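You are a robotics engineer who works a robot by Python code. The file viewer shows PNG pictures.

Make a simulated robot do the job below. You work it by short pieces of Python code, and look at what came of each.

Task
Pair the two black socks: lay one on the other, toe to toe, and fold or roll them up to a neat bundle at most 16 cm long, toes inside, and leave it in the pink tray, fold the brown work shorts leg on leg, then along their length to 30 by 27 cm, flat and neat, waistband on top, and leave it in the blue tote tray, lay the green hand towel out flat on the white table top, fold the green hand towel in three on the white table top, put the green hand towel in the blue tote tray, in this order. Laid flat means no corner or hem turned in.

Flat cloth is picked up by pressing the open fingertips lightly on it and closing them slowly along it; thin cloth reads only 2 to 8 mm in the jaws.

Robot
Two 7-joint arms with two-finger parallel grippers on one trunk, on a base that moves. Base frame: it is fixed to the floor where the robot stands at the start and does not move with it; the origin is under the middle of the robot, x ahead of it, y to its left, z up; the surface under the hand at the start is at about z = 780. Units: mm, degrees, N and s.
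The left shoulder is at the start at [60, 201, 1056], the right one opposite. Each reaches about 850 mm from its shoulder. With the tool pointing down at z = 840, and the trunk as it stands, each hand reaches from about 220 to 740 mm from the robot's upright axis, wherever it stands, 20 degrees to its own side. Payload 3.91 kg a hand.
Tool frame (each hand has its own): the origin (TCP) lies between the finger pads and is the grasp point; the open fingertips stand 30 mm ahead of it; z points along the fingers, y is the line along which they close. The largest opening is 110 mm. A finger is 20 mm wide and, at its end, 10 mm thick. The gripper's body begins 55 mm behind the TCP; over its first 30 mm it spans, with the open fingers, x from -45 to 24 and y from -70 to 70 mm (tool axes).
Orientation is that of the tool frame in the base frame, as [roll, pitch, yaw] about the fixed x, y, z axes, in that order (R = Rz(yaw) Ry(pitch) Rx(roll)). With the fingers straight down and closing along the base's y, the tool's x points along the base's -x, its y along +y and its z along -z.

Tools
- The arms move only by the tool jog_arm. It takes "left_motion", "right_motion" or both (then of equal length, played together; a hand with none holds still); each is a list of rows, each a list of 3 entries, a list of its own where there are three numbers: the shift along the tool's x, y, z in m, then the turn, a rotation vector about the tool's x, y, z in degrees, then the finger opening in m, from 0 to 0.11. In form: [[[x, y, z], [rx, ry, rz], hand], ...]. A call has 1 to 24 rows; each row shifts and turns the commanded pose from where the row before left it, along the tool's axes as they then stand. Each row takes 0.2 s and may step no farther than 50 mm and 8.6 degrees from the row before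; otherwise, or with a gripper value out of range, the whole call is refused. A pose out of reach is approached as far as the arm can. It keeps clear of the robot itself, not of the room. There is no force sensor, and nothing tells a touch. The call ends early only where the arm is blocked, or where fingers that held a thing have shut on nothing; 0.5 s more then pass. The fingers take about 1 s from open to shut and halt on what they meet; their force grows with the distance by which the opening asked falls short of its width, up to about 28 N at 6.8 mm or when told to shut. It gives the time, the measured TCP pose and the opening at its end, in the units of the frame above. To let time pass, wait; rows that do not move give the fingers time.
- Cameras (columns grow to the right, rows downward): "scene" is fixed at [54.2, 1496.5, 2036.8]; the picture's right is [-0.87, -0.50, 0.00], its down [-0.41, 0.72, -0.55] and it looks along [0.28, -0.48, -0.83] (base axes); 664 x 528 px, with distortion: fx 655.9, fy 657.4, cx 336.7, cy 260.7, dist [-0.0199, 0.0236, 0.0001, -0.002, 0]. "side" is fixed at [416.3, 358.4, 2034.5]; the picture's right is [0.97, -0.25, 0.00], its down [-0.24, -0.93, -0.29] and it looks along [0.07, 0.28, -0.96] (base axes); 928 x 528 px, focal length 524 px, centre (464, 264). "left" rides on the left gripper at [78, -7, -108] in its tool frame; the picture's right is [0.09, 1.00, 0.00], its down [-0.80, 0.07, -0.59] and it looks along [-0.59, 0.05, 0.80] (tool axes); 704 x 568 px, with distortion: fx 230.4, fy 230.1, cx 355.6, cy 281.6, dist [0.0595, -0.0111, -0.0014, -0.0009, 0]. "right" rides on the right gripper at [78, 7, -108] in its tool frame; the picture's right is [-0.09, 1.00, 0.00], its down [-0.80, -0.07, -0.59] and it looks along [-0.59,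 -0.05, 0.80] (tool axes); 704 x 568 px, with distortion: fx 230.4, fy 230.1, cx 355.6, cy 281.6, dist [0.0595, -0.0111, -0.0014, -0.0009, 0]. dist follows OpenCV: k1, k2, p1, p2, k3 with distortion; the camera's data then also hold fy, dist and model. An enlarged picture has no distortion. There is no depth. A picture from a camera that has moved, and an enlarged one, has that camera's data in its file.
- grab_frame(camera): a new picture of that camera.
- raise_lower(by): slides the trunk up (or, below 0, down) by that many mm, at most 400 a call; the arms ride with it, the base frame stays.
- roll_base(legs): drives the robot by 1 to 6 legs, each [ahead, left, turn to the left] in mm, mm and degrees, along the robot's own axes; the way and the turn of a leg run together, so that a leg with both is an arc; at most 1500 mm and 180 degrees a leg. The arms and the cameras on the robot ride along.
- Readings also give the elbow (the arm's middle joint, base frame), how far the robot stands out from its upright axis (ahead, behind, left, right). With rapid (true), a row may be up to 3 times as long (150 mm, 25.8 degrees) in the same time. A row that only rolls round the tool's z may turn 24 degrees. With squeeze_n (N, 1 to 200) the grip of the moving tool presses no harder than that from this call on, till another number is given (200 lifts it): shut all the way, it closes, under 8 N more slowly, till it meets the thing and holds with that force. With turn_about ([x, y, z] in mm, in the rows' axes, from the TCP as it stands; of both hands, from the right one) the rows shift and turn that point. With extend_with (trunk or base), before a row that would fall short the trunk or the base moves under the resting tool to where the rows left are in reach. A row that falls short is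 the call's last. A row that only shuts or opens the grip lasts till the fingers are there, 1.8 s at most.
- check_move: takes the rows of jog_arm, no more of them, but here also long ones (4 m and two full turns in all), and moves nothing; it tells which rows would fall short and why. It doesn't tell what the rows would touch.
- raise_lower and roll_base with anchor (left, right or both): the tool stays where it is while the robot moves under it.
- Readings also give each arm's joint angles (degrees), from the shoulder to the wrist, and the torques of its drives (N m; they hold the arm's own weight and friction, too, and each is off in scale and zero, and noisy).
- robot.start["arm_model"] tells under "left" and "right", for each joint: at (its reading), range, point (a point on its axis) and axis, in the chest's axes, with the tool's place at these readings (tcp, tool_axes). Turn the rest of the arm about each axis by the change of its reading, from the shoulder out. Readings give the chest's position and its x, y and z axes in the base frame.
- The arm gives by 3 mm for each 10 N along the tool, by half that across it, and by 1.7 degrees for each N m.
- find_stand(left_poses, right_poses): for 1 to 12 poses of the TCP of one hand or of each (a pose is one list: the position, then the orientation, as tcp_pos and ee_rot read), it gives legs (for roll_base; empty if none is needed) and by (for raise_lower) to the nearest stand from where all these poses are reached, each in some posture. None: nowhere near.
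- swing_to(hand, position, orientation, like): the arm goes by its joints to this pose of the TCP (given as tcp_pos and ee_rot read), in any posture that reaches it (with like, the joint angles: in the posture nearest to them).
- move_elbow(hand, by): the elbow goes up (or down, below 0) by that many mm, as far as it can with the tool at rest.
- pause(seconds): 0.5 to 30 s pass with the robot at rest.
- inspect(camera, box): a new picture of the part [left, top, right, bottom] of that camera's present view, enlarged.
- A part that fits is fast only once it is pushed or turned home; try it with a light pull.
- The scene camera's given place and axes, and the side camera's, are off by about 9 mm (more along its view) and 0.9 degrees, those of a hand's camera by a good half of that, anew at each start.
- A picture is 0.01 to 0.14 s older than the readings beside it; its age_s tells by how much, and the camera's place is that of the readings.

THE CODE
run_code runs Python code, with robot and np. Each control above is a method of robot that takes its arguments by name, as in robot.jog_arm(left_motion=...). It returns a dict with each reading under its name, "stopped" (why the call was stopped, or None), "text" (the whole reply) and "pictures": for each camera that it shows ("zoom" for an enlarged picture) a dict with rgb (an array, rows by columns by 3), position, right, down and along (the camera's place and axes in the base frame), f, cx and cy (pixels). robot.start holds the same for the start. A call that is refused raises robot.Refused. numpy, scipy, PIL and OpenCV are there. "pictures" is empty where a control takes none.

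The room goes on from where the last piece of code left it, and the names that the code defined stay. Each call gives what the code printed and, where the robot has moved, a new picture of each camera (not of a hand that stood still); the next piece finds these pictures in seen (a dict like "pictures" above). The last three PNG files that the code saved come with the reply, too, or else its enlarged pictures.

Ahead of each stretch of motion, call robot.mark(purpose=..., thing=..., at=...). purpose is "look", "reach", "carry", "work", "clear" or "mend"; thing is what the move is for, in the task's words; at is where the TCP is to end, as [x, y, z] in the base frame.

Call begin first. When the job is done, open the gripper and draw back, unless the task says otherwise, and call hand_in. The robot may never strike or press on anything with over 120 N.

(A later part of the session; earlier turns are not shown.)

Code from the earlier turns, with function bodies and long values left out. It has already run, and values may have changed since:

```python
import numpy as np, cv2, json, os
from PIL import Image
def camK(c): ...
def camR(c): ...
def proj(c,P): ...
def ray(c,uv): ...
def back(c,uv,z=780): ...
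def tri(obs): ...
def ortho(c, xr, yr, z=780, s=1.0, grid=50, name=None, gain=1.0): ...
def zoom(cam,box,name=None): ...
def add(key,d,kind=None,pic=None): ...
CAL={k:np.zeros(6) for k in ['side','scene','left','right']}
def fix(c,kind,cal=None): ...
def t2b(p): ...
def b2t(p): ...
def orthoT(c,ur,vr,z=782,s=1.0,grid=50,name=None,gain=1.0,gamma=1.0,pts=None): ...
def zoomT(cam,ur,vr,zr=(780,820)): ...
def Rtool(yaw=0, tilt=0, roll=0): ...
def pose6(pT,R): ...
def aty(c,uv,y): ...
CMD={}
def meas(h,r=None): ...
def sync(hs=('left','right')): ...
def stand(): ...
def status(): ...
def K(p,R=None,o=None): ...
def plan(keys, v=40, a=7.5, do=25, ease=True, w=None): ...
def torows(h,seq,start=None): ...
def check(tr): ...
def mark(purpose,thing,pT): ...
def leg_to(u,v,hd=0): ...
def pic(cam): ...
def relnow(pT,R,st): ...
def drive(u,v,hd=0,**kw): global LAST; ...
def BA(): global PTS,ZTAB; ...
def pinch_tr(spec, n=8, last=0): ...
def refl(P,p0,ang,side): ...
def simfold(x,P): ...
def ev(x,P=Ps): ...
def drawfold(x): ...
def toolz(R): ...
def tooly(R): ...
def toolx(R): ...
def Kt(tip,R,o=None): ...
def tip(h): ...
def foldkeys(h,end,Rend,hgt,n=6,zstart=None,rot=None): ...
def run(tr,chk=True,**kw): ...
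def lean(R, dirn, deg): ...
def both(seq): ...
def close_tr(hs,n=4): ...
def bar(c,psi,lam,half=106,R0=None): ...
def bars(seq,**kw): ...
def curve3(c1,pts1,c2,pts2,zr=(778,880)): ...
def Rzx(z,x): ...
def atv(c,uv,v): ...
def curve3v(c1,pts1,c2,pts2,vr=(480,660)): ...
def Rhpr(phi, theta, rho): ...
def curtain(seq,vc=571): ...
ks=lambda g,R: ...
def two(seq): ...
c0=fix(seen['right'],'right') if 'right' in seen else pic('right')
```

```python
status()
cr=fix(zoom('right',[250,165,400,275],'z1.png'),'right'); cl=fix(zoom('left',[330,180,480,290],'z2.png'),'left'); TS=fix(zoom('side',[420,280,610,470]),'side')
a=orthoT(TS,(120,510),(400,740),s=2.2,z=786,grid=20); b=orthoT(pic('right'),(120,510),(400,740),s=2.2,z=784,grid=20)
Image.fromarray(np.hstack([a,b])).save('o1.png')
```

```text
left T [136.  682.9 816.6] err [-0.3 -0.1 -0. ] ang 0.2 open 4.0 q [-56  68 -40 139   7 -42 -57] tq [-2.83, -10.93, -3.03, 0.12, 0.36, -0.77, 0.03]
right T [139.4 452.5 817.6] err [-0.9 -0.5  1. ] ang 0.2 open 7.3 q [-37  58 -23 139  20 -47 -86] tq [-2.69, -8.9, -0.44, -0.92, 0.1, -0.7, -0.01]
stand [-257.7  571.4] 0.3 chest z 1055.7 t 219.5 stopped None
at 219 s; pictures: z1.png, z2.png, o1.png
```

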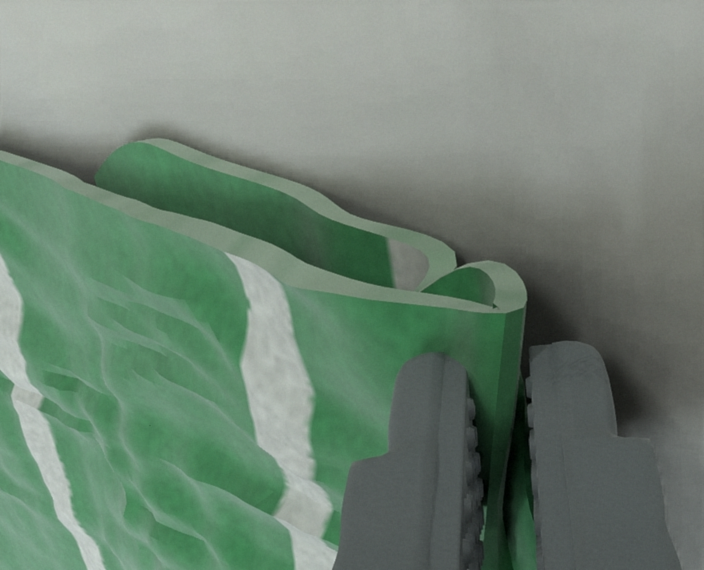

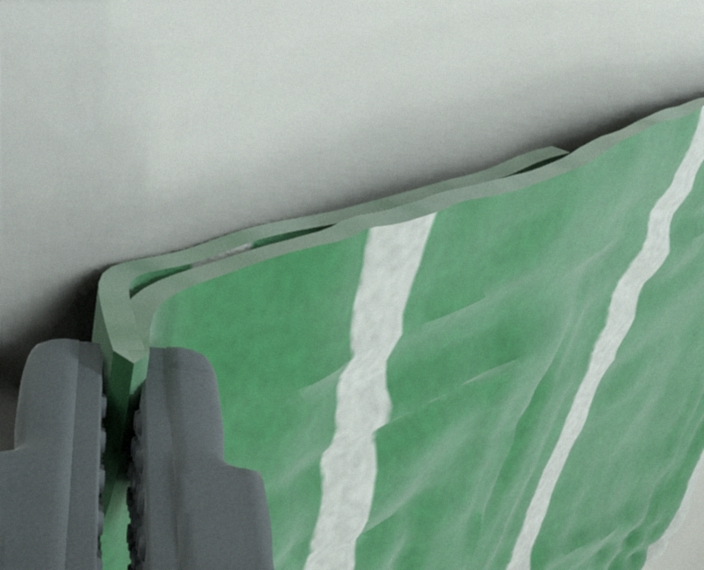

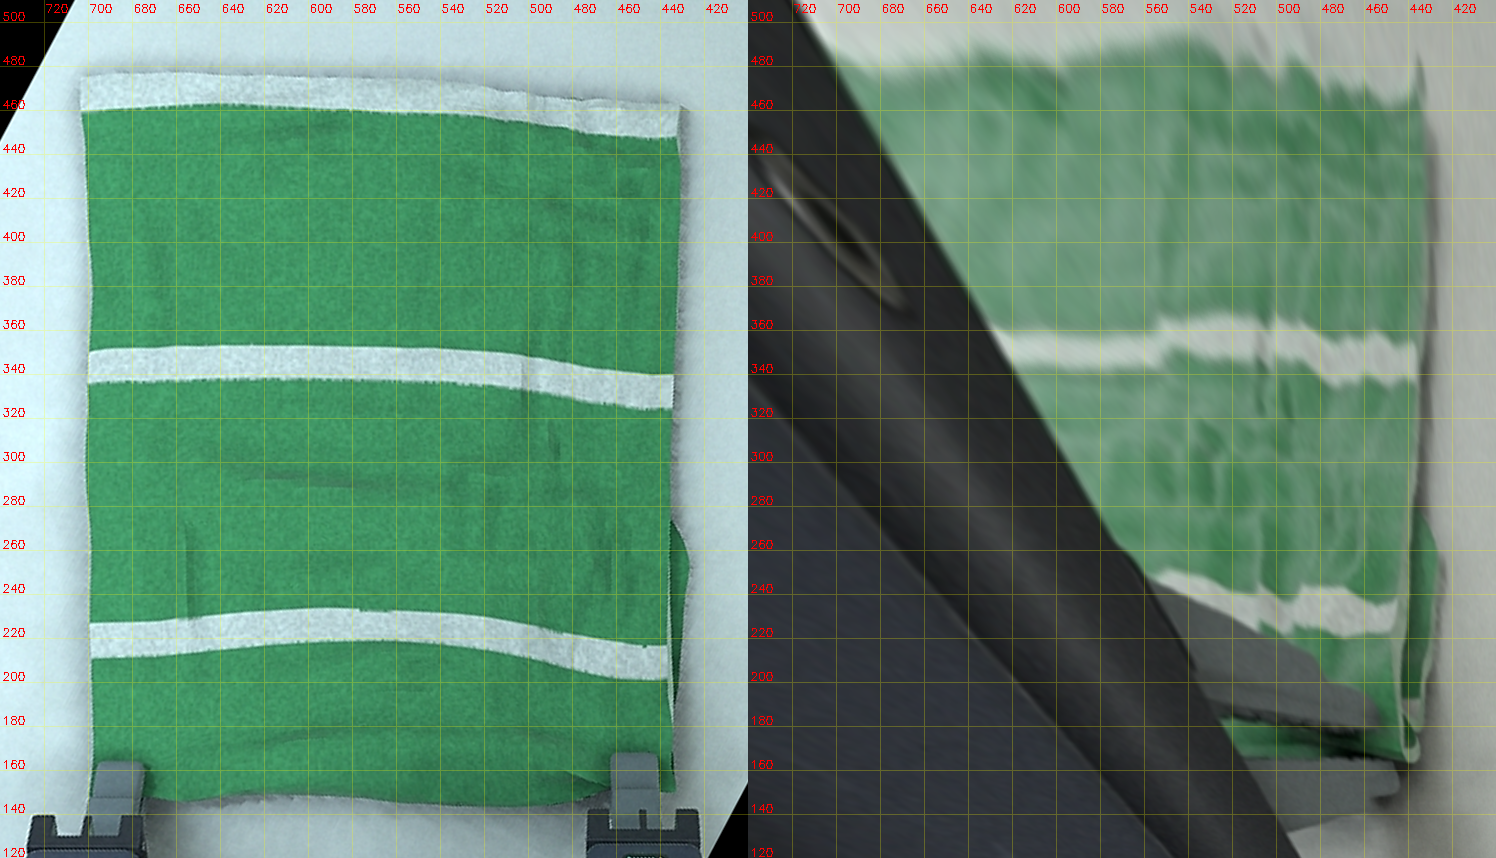

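```python
mark('clear','green hand towel',[290,700,900])
KS={}
for h,yaw,v in(('left',-90,700),('right',90,436)):
    R=CMD[h][1]; y=tooly(R); y=y if y[2]>0 else -y
    t1=tip(h)+y*10
    KS[h]=[Kt(t1,R,26),Kt(t1+[-32,0,1],Rtool(yaw,30)),Kt(t1+[-28,0,40],Rtool(yaw,18),40),Kt([285,v,870],Rtool(yaw,0),64)]
run(plan(KS,v=[6,14,25,36],do=13,a=7.5)); status()
cr=fix(zoom('right',[200,130,560,330],'z1.png'),'right'); cl=fix(zoom('left',[160,140,520,340],'z2.png'),'left'); TS=fix(zoom('side',[420,280,610,470]),'side')
a=orthoT(cl,(110,500),(560,740),s=2.2,z=785,grid=20); b=orthoT(cr,(110,500),(400,580),s=2.2,z=785,grid=20); c=orthoT(TS,(110,500),(400,740),s=2.2,z=786,grid=20)
Image.fromarray(np.hstack([a,b,c])).save('o1.png')
```

```text
left T [284.6 700.  900.5] err [-0.4 -0.   0.5] ang 0.1 open 65.1 q [-25  50 -24  84  -3  52 -80] tq [-5.63, -14.53, -1.15, -5.37, -0.04, -0.15, 0.11]
right T [283.6 434.8 900.6] err [-1.4 -1.2  0.6] ang 0.2 open 64.3 q [-37  56 -46  84  21  54 -97] tq [-4.99, -12.26, -1.94, -4.68, 0.12, 0.01, -0.04]
stand [-257.7  571.4] 0.3 chest z 1055.6 t 222.7 stopped None
at 223 s; pictures: scene, right, left, side, z1.png, z2.png, o1.png
```

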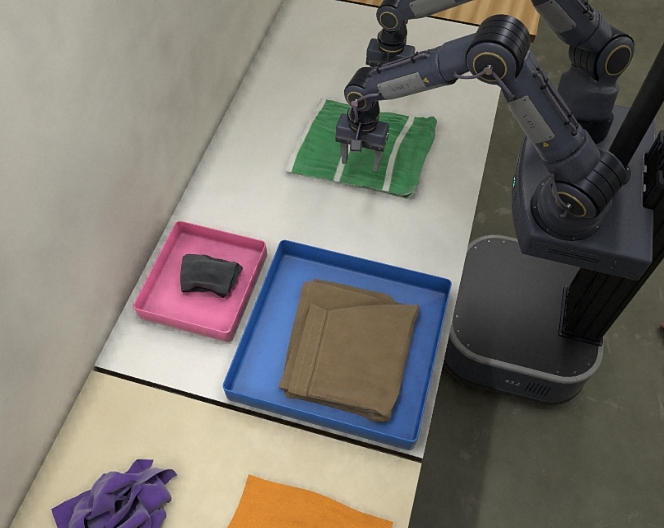

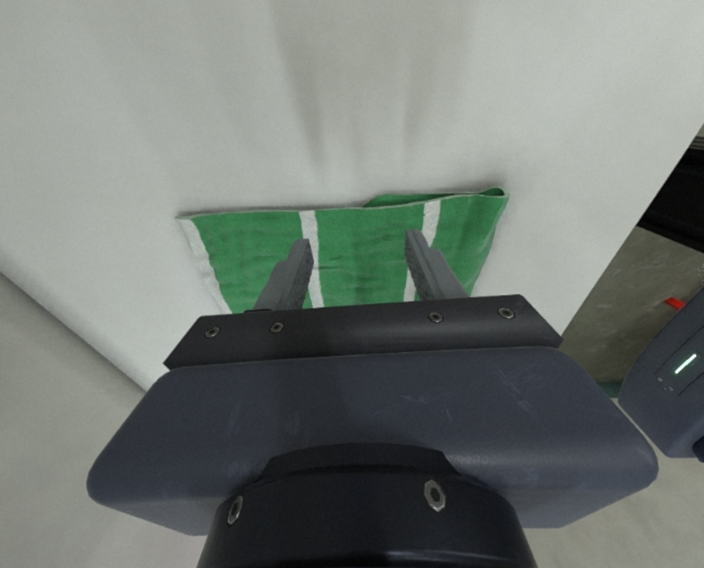

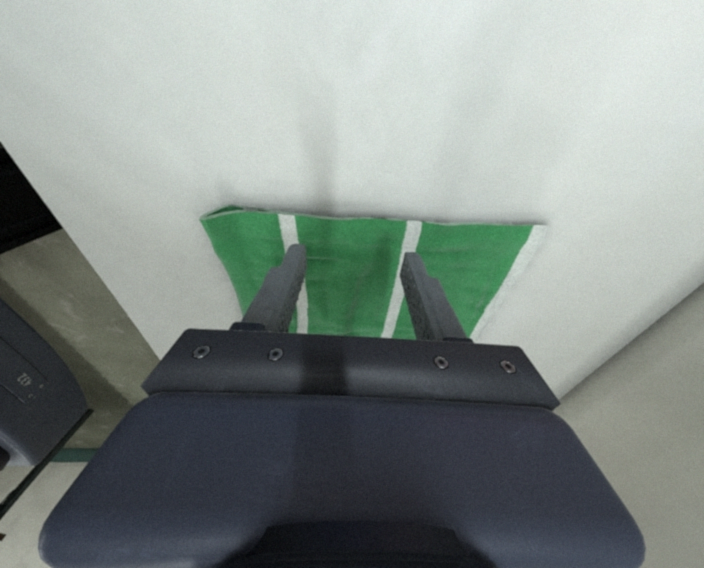

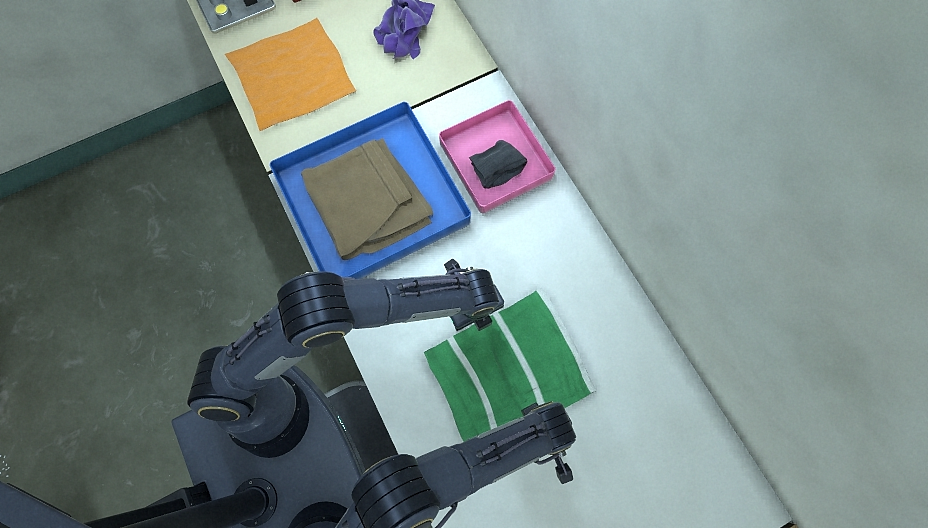

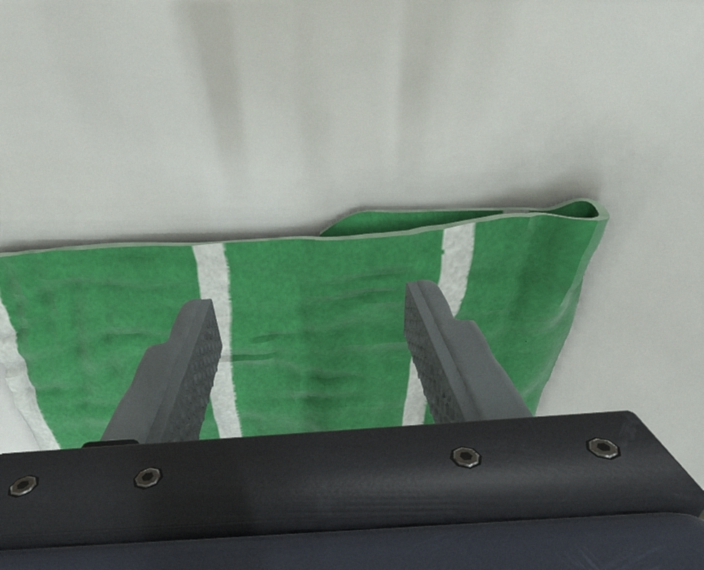

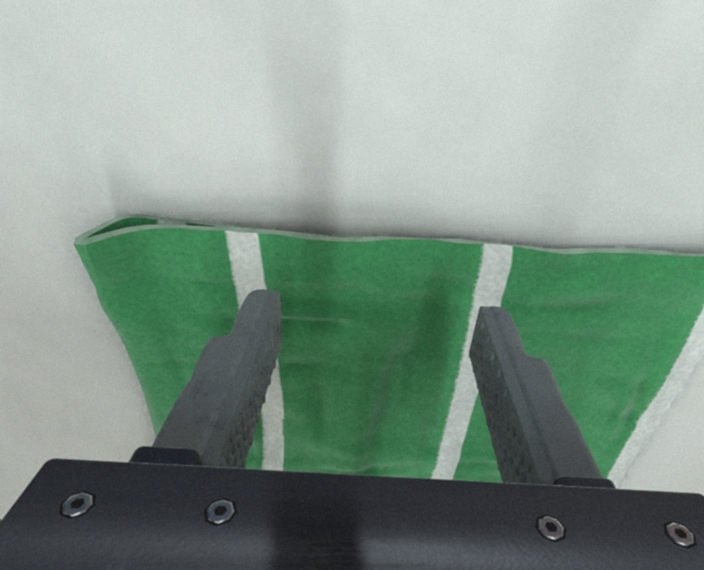

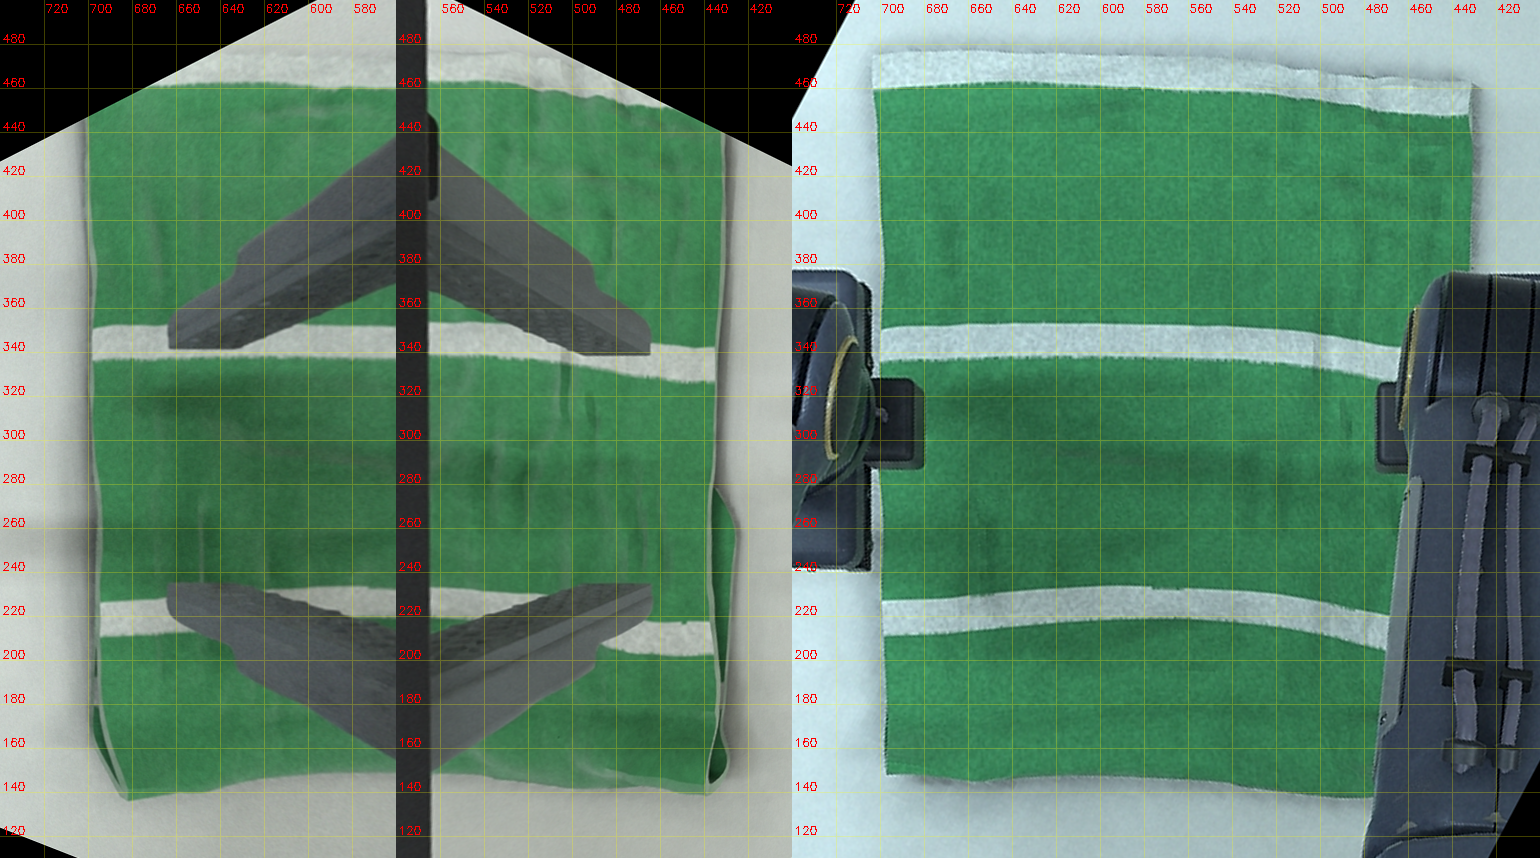

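```python
pL=np.array([306,679,0.]); pR=np.array([295,459,0.])
mark('reach','green hand towel',pL+[0,0,812])
ks=lambda g,R:[Kt(g+[0,0,818],R,68),Kt(g+[0,0,794],R),Kt(g+[0,0,782],R)]
run(plan({'left':ks(pL,Rtool(-90,-2.3)),'right':ks(pR,Rtool(90,-2.3))},v=[35,22,10])); status()
run(close_tr(['left','right'],n=3)); status()
zoom('left',[280,180,440,310],'z1.png'); zoom('right',[280,170,440,300],'z2.png'); zoom('scene',[300,90,420,210],'z3.png');
```

```text
left T [307.3 679.  815.2] err [ 0.1 -0.   3.2] ang 0.1 open 67.8 q [-20  64 -20  74  -1  50 -79] tq [-5.72, -13.5, -0.9, -3.98, 0.03, -0.14, 0.07]
right T [295.6 458.3 815.5] err [-0.6 -0.7  3.5] ang 0.2 open 67.2 q [-32  68 -42  78  25  50 -96] tq [-4.23, -12.28, -0.97, -3.99, 0.05, -0.09, 0.0]
stand [-257.7  571.4] 0.3 chest z 1055.4 t 224.0 stopped None
left T [308.  678.5 815.5] err [ 0.8 -0.5  3.5] ang 0.1 open 6.9 q [-20  64 -20  74  -2  50 -78] tq [-4.13, -13.38, -1.56, -3.0, -0.08, -0.08, 0.08]
right T [295.1 458.7 815.9] err [-1.1 -0.3  3.9] ang 0.1 open 9.7 q [-32  68 -41  78  25  50 -96] tq [-4.1, -10.73, -1.9, -3.52, 0.07, -0.48, -0.02]
stand [-257.7  571.4] 0.3 chest z 1055.1 t 227.1 stopped None
at 227 s; pictures: scene, right, left, side, z1.png, z2.png, z3.png
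```

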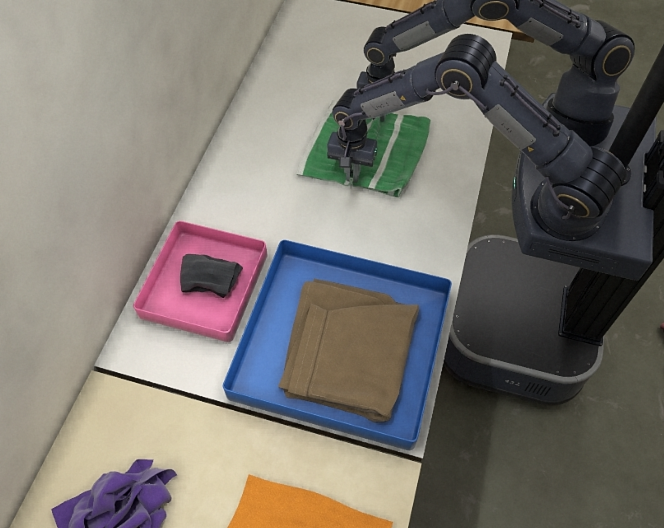

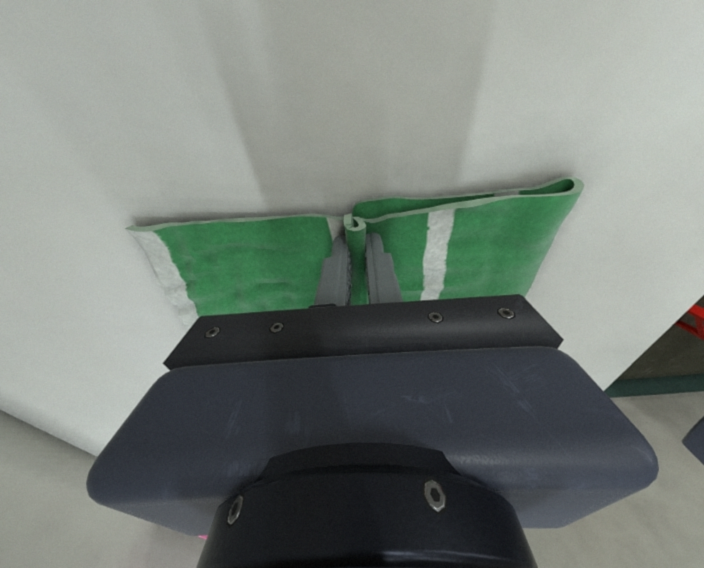

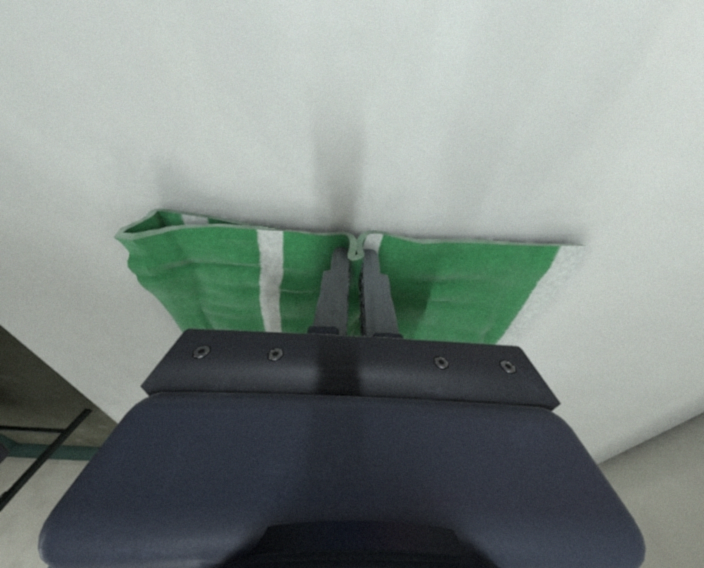

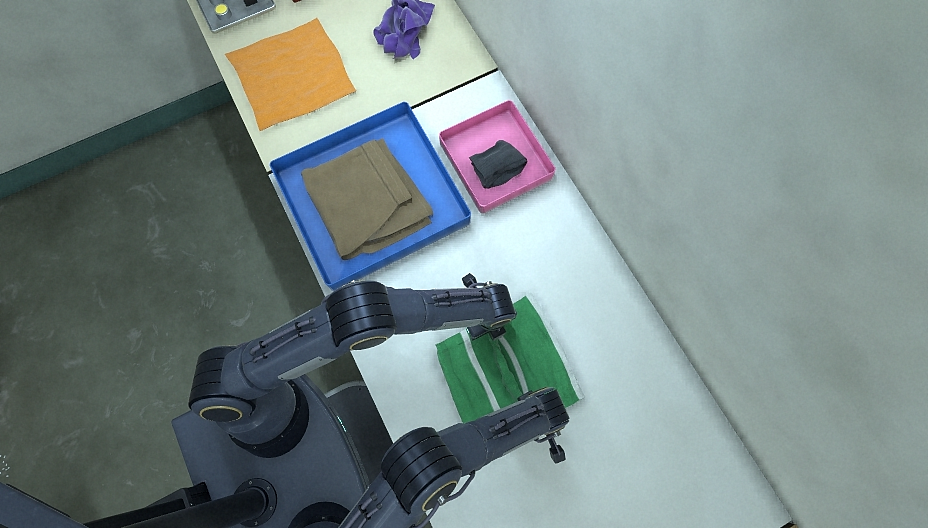

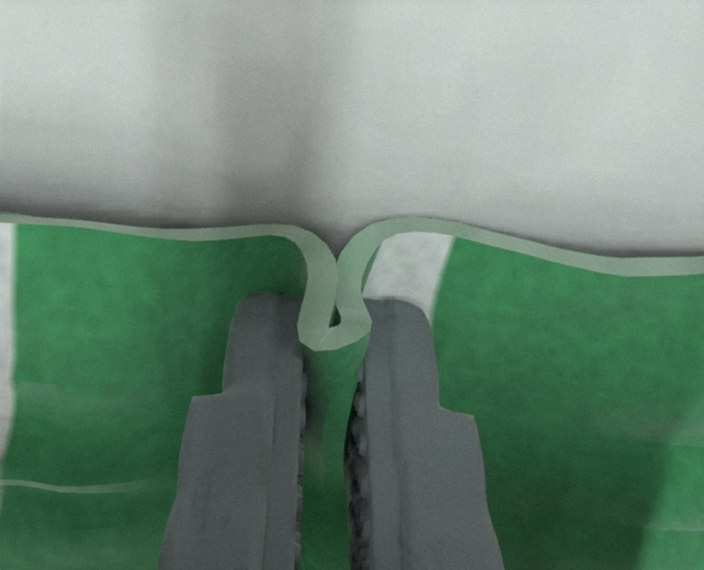

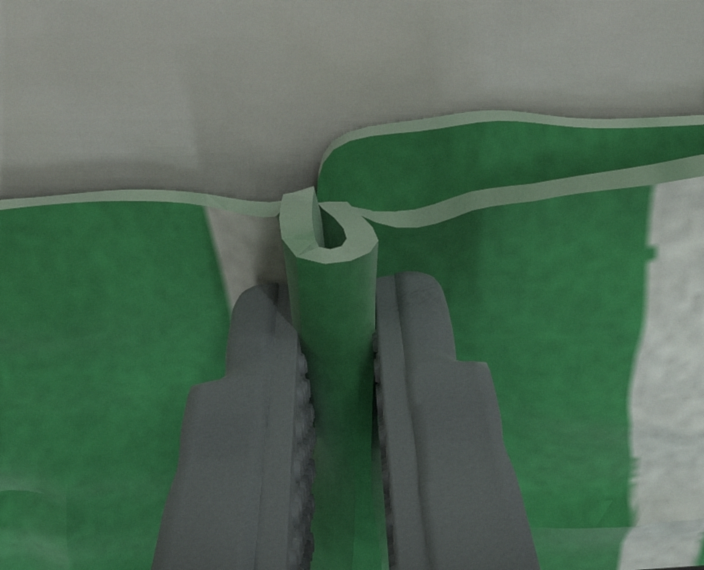

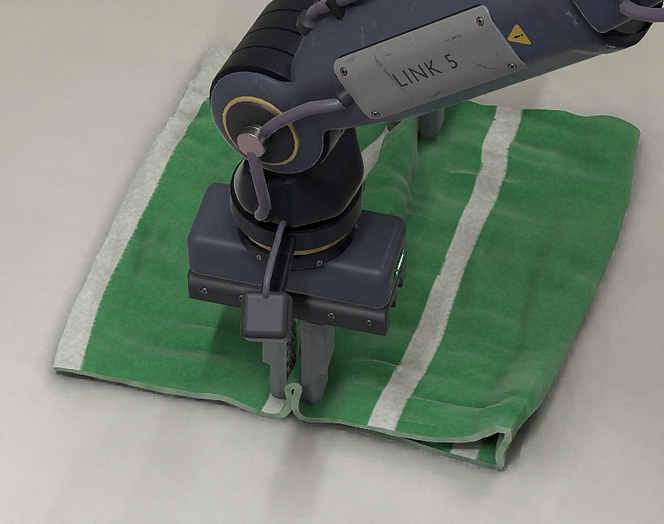

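```python
print(status())
z1=zoom('scene',[280,80,450,220],'a.png')
z2=zoom('side',[420,280,610,470],'b.png')
```

```text
left T [308.  678.5 815.5] err [ 0.8 -0.5  3.5] ang 0.1 open 6.9 q [-20  64 -20  74  -2  50 -78] tq [-4.13, -13.38, -1.56, -3.0, -0.08, -0.08, 0.08]
right T [295.1 458.7 815.9] err [-1.1 -0.3  3.9] ang 0.1 open 9.7 q [-32  68 -41  78  25  50 -96] tq [-4.1, -10.73, -1.9, -3.52, 0.07, -0.48, -0.02]
stand [-257.7  571.4] 0.3 chest z 1055.1 t 227.1 stopped None
None
at 227 s; pictures: a.png, b.png
```

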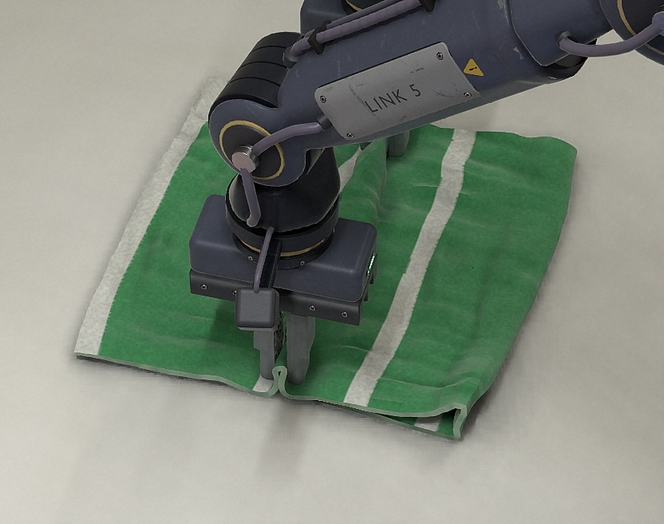

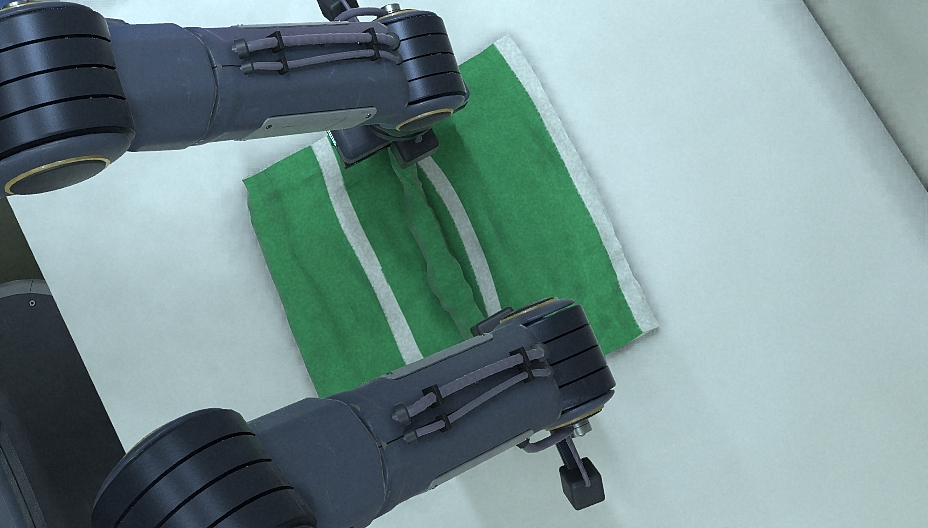

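```python
z1=zoom('scene',[335,160,415,215],'a.png')
pl=robot.grab_frame(camera='left')['pictures']['left']; Image.fromarray(pl['rgb']).save('b.png')
pr=robot.grab_frame(camera='right')['pictures']['right']; Image.fromarray(pr['rgb']).save('c.png')
```

```text
at 227 s; pictures: a.png, b.png, c.png
```

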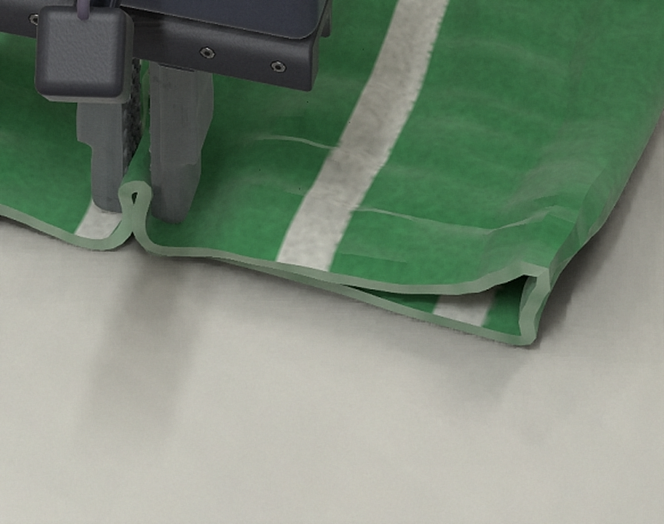

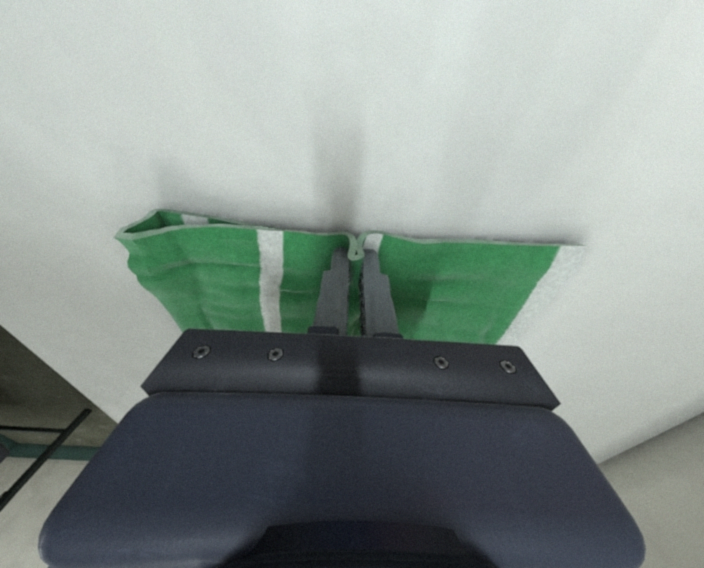

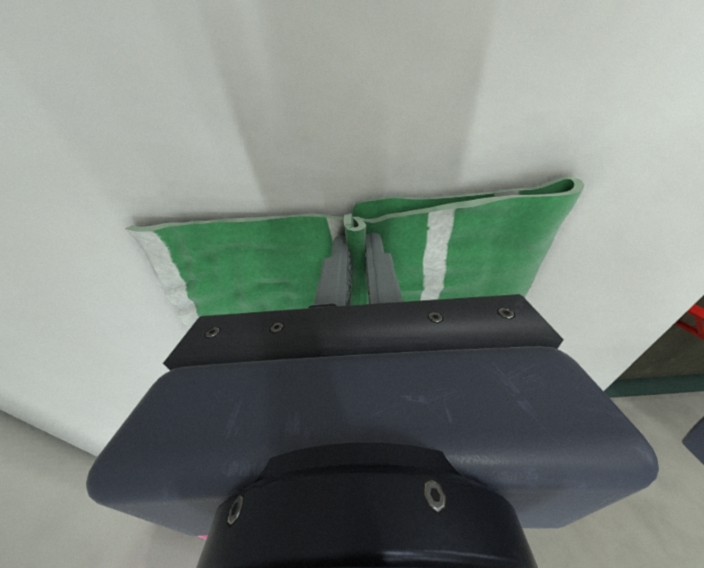

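```python
zs=fix(z1,'scene')
for nm,uv,z in [('stripe far',(432,314),783),('stripe near',(487,325),783),('flap apex bottom',(528,342),783),('flap meets top',(300,277),784),('flap edge 2',(370,300),783),('top edge stripe',(280,262),786),('top edge stripe n',(331,272),786),('top edge',(420,290),790),('top by finger',(165,250),784),('far side',(90,245),783),('far stripe',(78,236),783)]:
    print(nm,b2t(back(zs,uv,z)).round(1))
zl=zoom('left',[100,170,400,330],'a.png')
zr=zoom('right',[310,140,610,300],'b.png')
```

```text
stripe far [214.  699.6 783. ]
stripe near [197.4 699.1 783. ]
flap apex bottom [184.4 701.9 783. ]
flap meets top [254.8 697.7 784. ]
flap edge 2 [232.9 699.6 783. ]
top edge stripe [261.7 695.5 786. ]
top edge stripe n [246.2 694.9 786. ]
top edge [218.7 697.4 790. ]
top by finger [296. 699. 784.]
far side [318.2 702.6 783. ]
far stripe [322.6 700.2 783. ]
at 227 s; pictures: a.png, b.png
```

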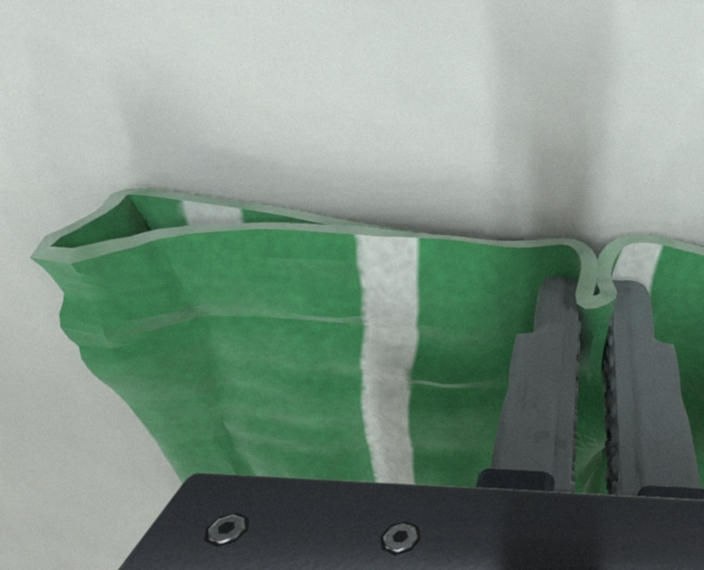

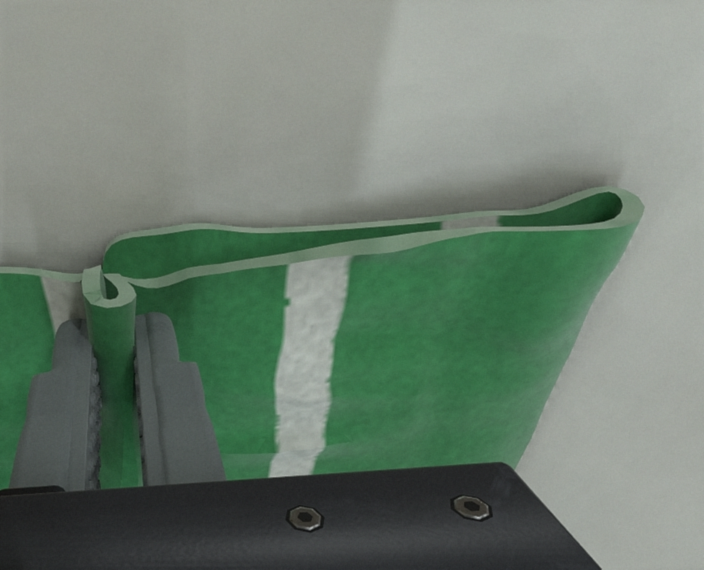

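```python
mark('mend','green hand towel',[140,569,850])
tr={}
for h,p0,yaw,t1,o0 in (('left',pL,-90,1.5,7),('right',pR,90,0.0,10)):
    seq=[];n=8
    for i in range(1,n+2):
        f=min(1,i/n); g=np.clip((i-0.7)/n,0,1)
        t=-2.3+(t1+2.3)*min(1,i/2)
        p,R,o=Kt([p0[0]-30*g,p0[1],782+1.2*min(1,i/2)],Rtool(yaw,t),o0+(68-o0)*f)
        seq.append((t2b(p),R,o))
    tr[h]=seq
run(tr)
def two2(seq,d=5.5):
    return {'left':[Kt([s[0]+d,pL[1],s[1]],Rtool(-90,s[2]),s[3] if len(s)>3 else None) for s in seq],'right':[Kt([s[0]-d,pR[1],s[1]],Rtool(90,s[2]),s[3] if len(s)>3 else None) for s in seq]}
run(plan(two2([(270,805,0),(235,835,0),(150,835,2,60)]),v=[20,35,35]))
status()
z1=zoom('scene',[280,80,450,220],'a.png')
z2=zoom('side',[420,280,610,470],'b.png')
```

```text
left T [155.1 678.8 865. ] err [ 0.7 -0.2  0. ] ang 0.1 open 59.6 q [-37  43 -27 114  -4  30 -71] tq [-3.54, -10.73, -0.83, -3.74, 0.0, 0.02, 0.03]
right T [143.  458.5 865.9] err [-0.4 -0.5  0.9] ang 0.1 open 60.1 q [-51  48 -46 117  25  31 -97] tq [-3.2, -8.87, -1.41, -3.66, 0.08, 0.1, -0.1]
stand [-257.6  571.4] 0.3 chest z 1055.4 t 230.9 stopped None
at 231 s; pictures: scene, right, left, side, a.png, b.png
```

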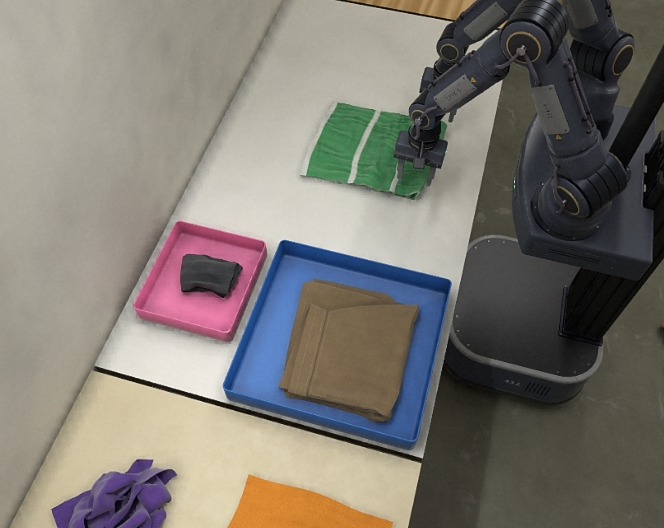

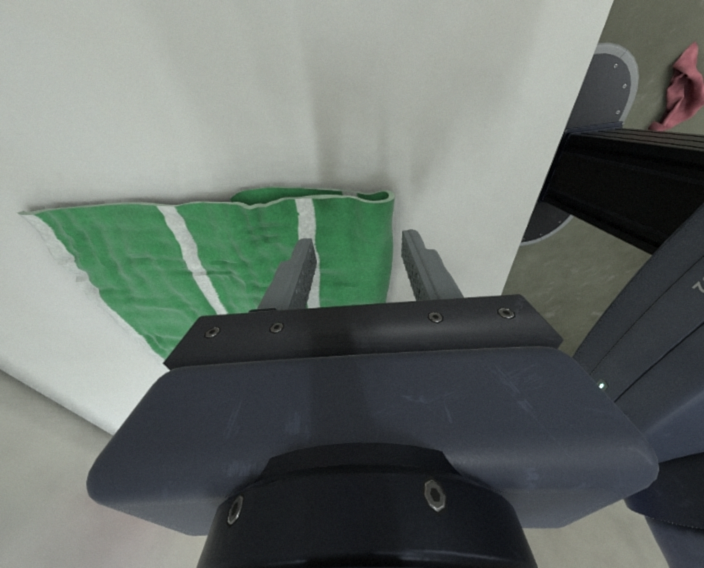

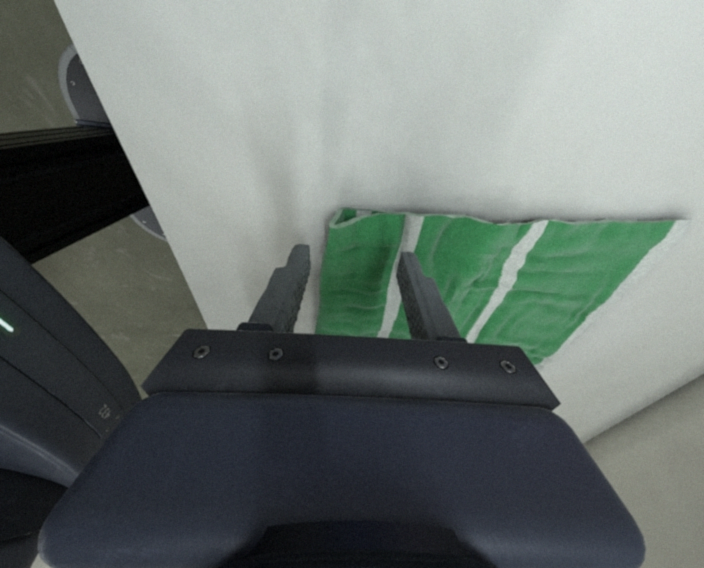

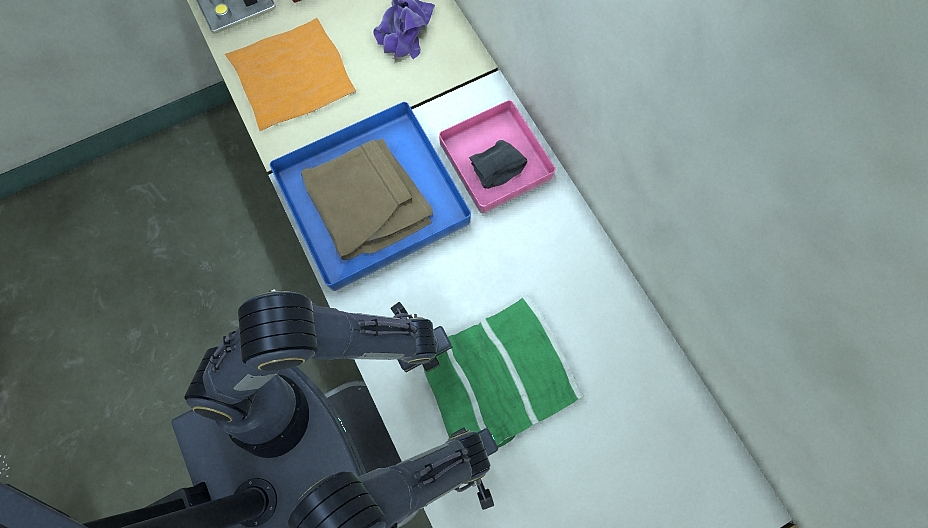

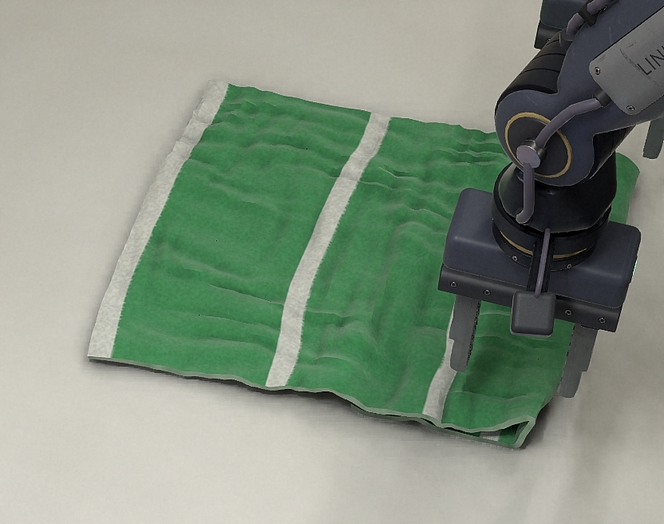

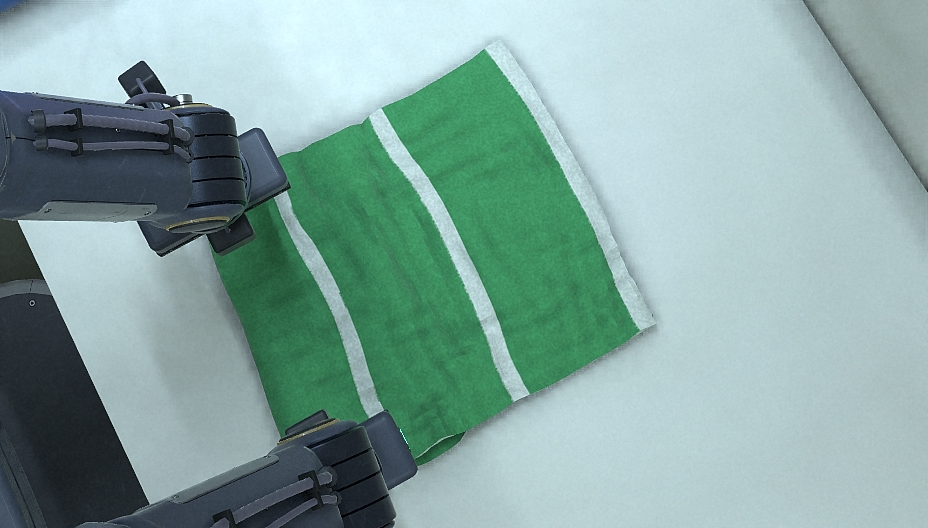

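```python
zs=fix(z1,'scene'); zd=fix(z2,'side')
a=orthoT(zs,(60,500),(400,740),z=785,s=1.6,grid=20); b=orthoT(zd,(60,500),(400,740),z=785,s=1.6,grid=20)
Image.fromarray(np.hstack([a,b])).save('a.png')
print(CAL.keys())
zl=zoom('left',[300,150,560,330],'b.png')
zr=zoom('right',[170,130,430,310],'c.png')
```

```text
dict_keys(['side', 'scene', 'left', 'right'])
at 231 s; pictures: a.png, b.png, c.png
```

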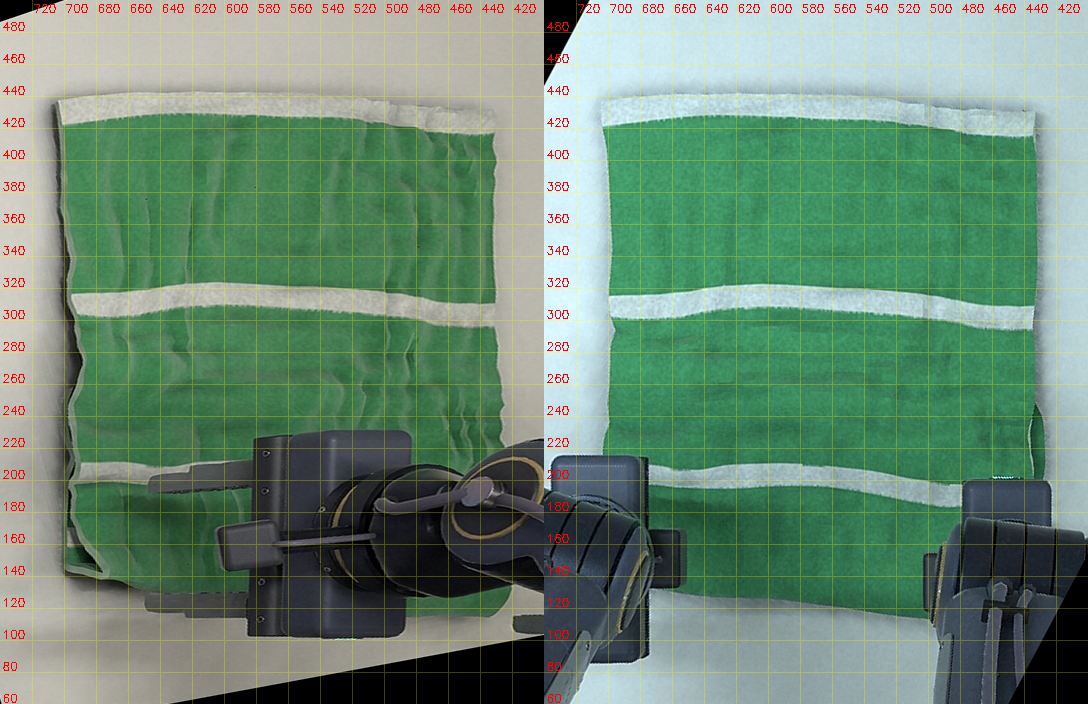

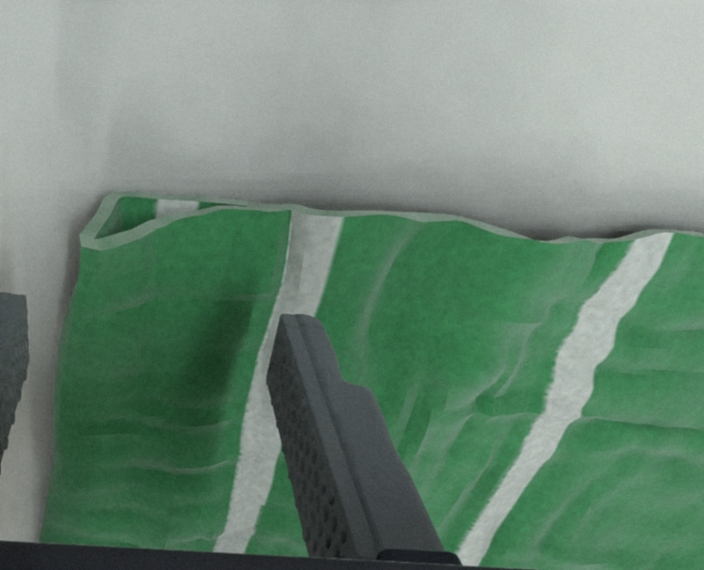

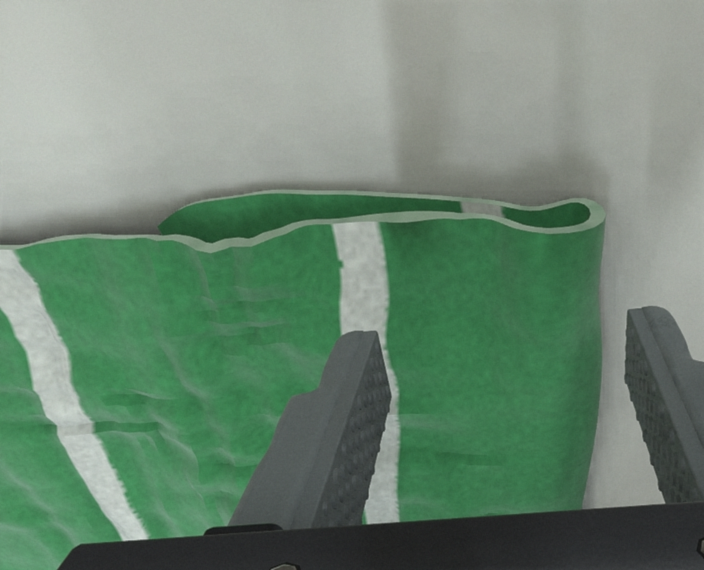

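```python
zlf=fix(zl,'left'); zrf=fix(zr,'right')
print('L top corner',[ (np.round(b2t(x),1),np.round(e,1)) for x,e in [tri([(zlf,(85,241)),(zs,(533,420))])]])
for nm,uv,z in [('bottom',(105,196),783),('st4 a',(157,203),783),('st4 b',(198,205),783),('st3 near',(290,212),787),('st3 far',(343,219),787),('apex in',(62,380),795),('apex in2',(45,520),795)]:
    print('L',nm,b2t(back(zlf,uv,z)).round(1))
for nm,uv,z in [('apex',(605,215),788),('st4 a',(502,207),783),('st4 b',(460,204),783),('st3 near',(380,222),788),('st3 far',(333,224),788),('flap end',(160,228),783),('flap side',(280,191),783),('apex in',(602,350),788),('apex in2',(588,490),788)]:
    print('R',nm,b2t(back(zrf,uv,z)).round(1))
for u,z,t in [(345,797,-30),(345,797,-40),(400,800,-20),(400,800,-30),(420,800,-25)]:
    tr=two2([(u,z,t)])
    r=robot.check_move(**{h+'_motion':torows(h,[(t2b(k[0][0]),k[0][1],60)]) for h,k in tr.items()})
    print(u,z,t,r['text'][:300])
```

```text
L top corner [(array([138.4, 689.1, 802.6]), array([0.1, 0.1]))]
L bottom [143.  694.8 783. ]
L st4 a [158.3 693.8 783. ]
L st4 b [170.4 694.1 783. ]
L st3 near [197.  695.3 787. ]
L st3 far [213.2 694.3 787. ]
L apex in [131.4 637.  795. ]
L apex in2 [124.5 569.7 795. ]
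R apex [114.6 440.  788. ]
R st4 a [144.4 436.8 783. ]
R st4 b [156.8 434.9 783. ]
R st3 near [180.4 436.8 788. ]
R st3 far [194.5 436.3 788. ]
R flap end [250.1 434.7 783. ]
R flap side [209.6 427.  783. ]
R apex in [115.1 483.7 788. ]
R apex in2 [120.  543.8 788. ]
345 797 -30 left hand would fall short: row 1 (row 1: the arm is stretched; short by 15.0 mm and 2.0 degrees; no clear posture reaches the last pose from here; it does with the base 100.0 mm ahead and 0.0 to the left; it does with the tool turned by [7.0, -29.0, 0.0] degrees about the base axes; with extend_wit
345 797 -40 left hand would fall short: row 1 (row 1: the arm is stretched; short by 37.0 mm and 7.0 degrees; no clear posture reaches the last pose from here; it does with the base 200.0 mm ahead and 0.0 to the left; with extend_with the robot looks for a place from which the rows are in reach)
right hand woul
400 800 -20 left hand would fall short: row 1 (row 1: joint 4 at its end (1 is at the shoulder); short by 29.0 mm and 2.0 degrees; no clear posture reaches the last pose from here; it does with the base 100.0 mm ahead and 0.0 to the left; it does with the tool turned by [7.0, -29.0, 0.0] degrees about the base 
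400 800 -30 left hand would fall short: row 1 (row 1: joint 4 at its end (1 is at the shoulder); short by 55.0 mm and 6.0 degrees; no clear posture reaches the last pose from here; it does with the base 200.0 mm ahead and 0.0 to the left; with extend_with the robot looks for a place from which the rows are in r
420 800 -25 left hand would fall short: row 1 (row 1: joint 4 at its end (1 is at the shoulder); short by 59.0 mm and 5.0 degrees; no clear posture reaches the last pose from here; it does with the base 200.0 mm ahead and 0.0 to the left; with extend_with the robot looks for a place from which the rows are in r
at 231 s; pictures: scene, side
```

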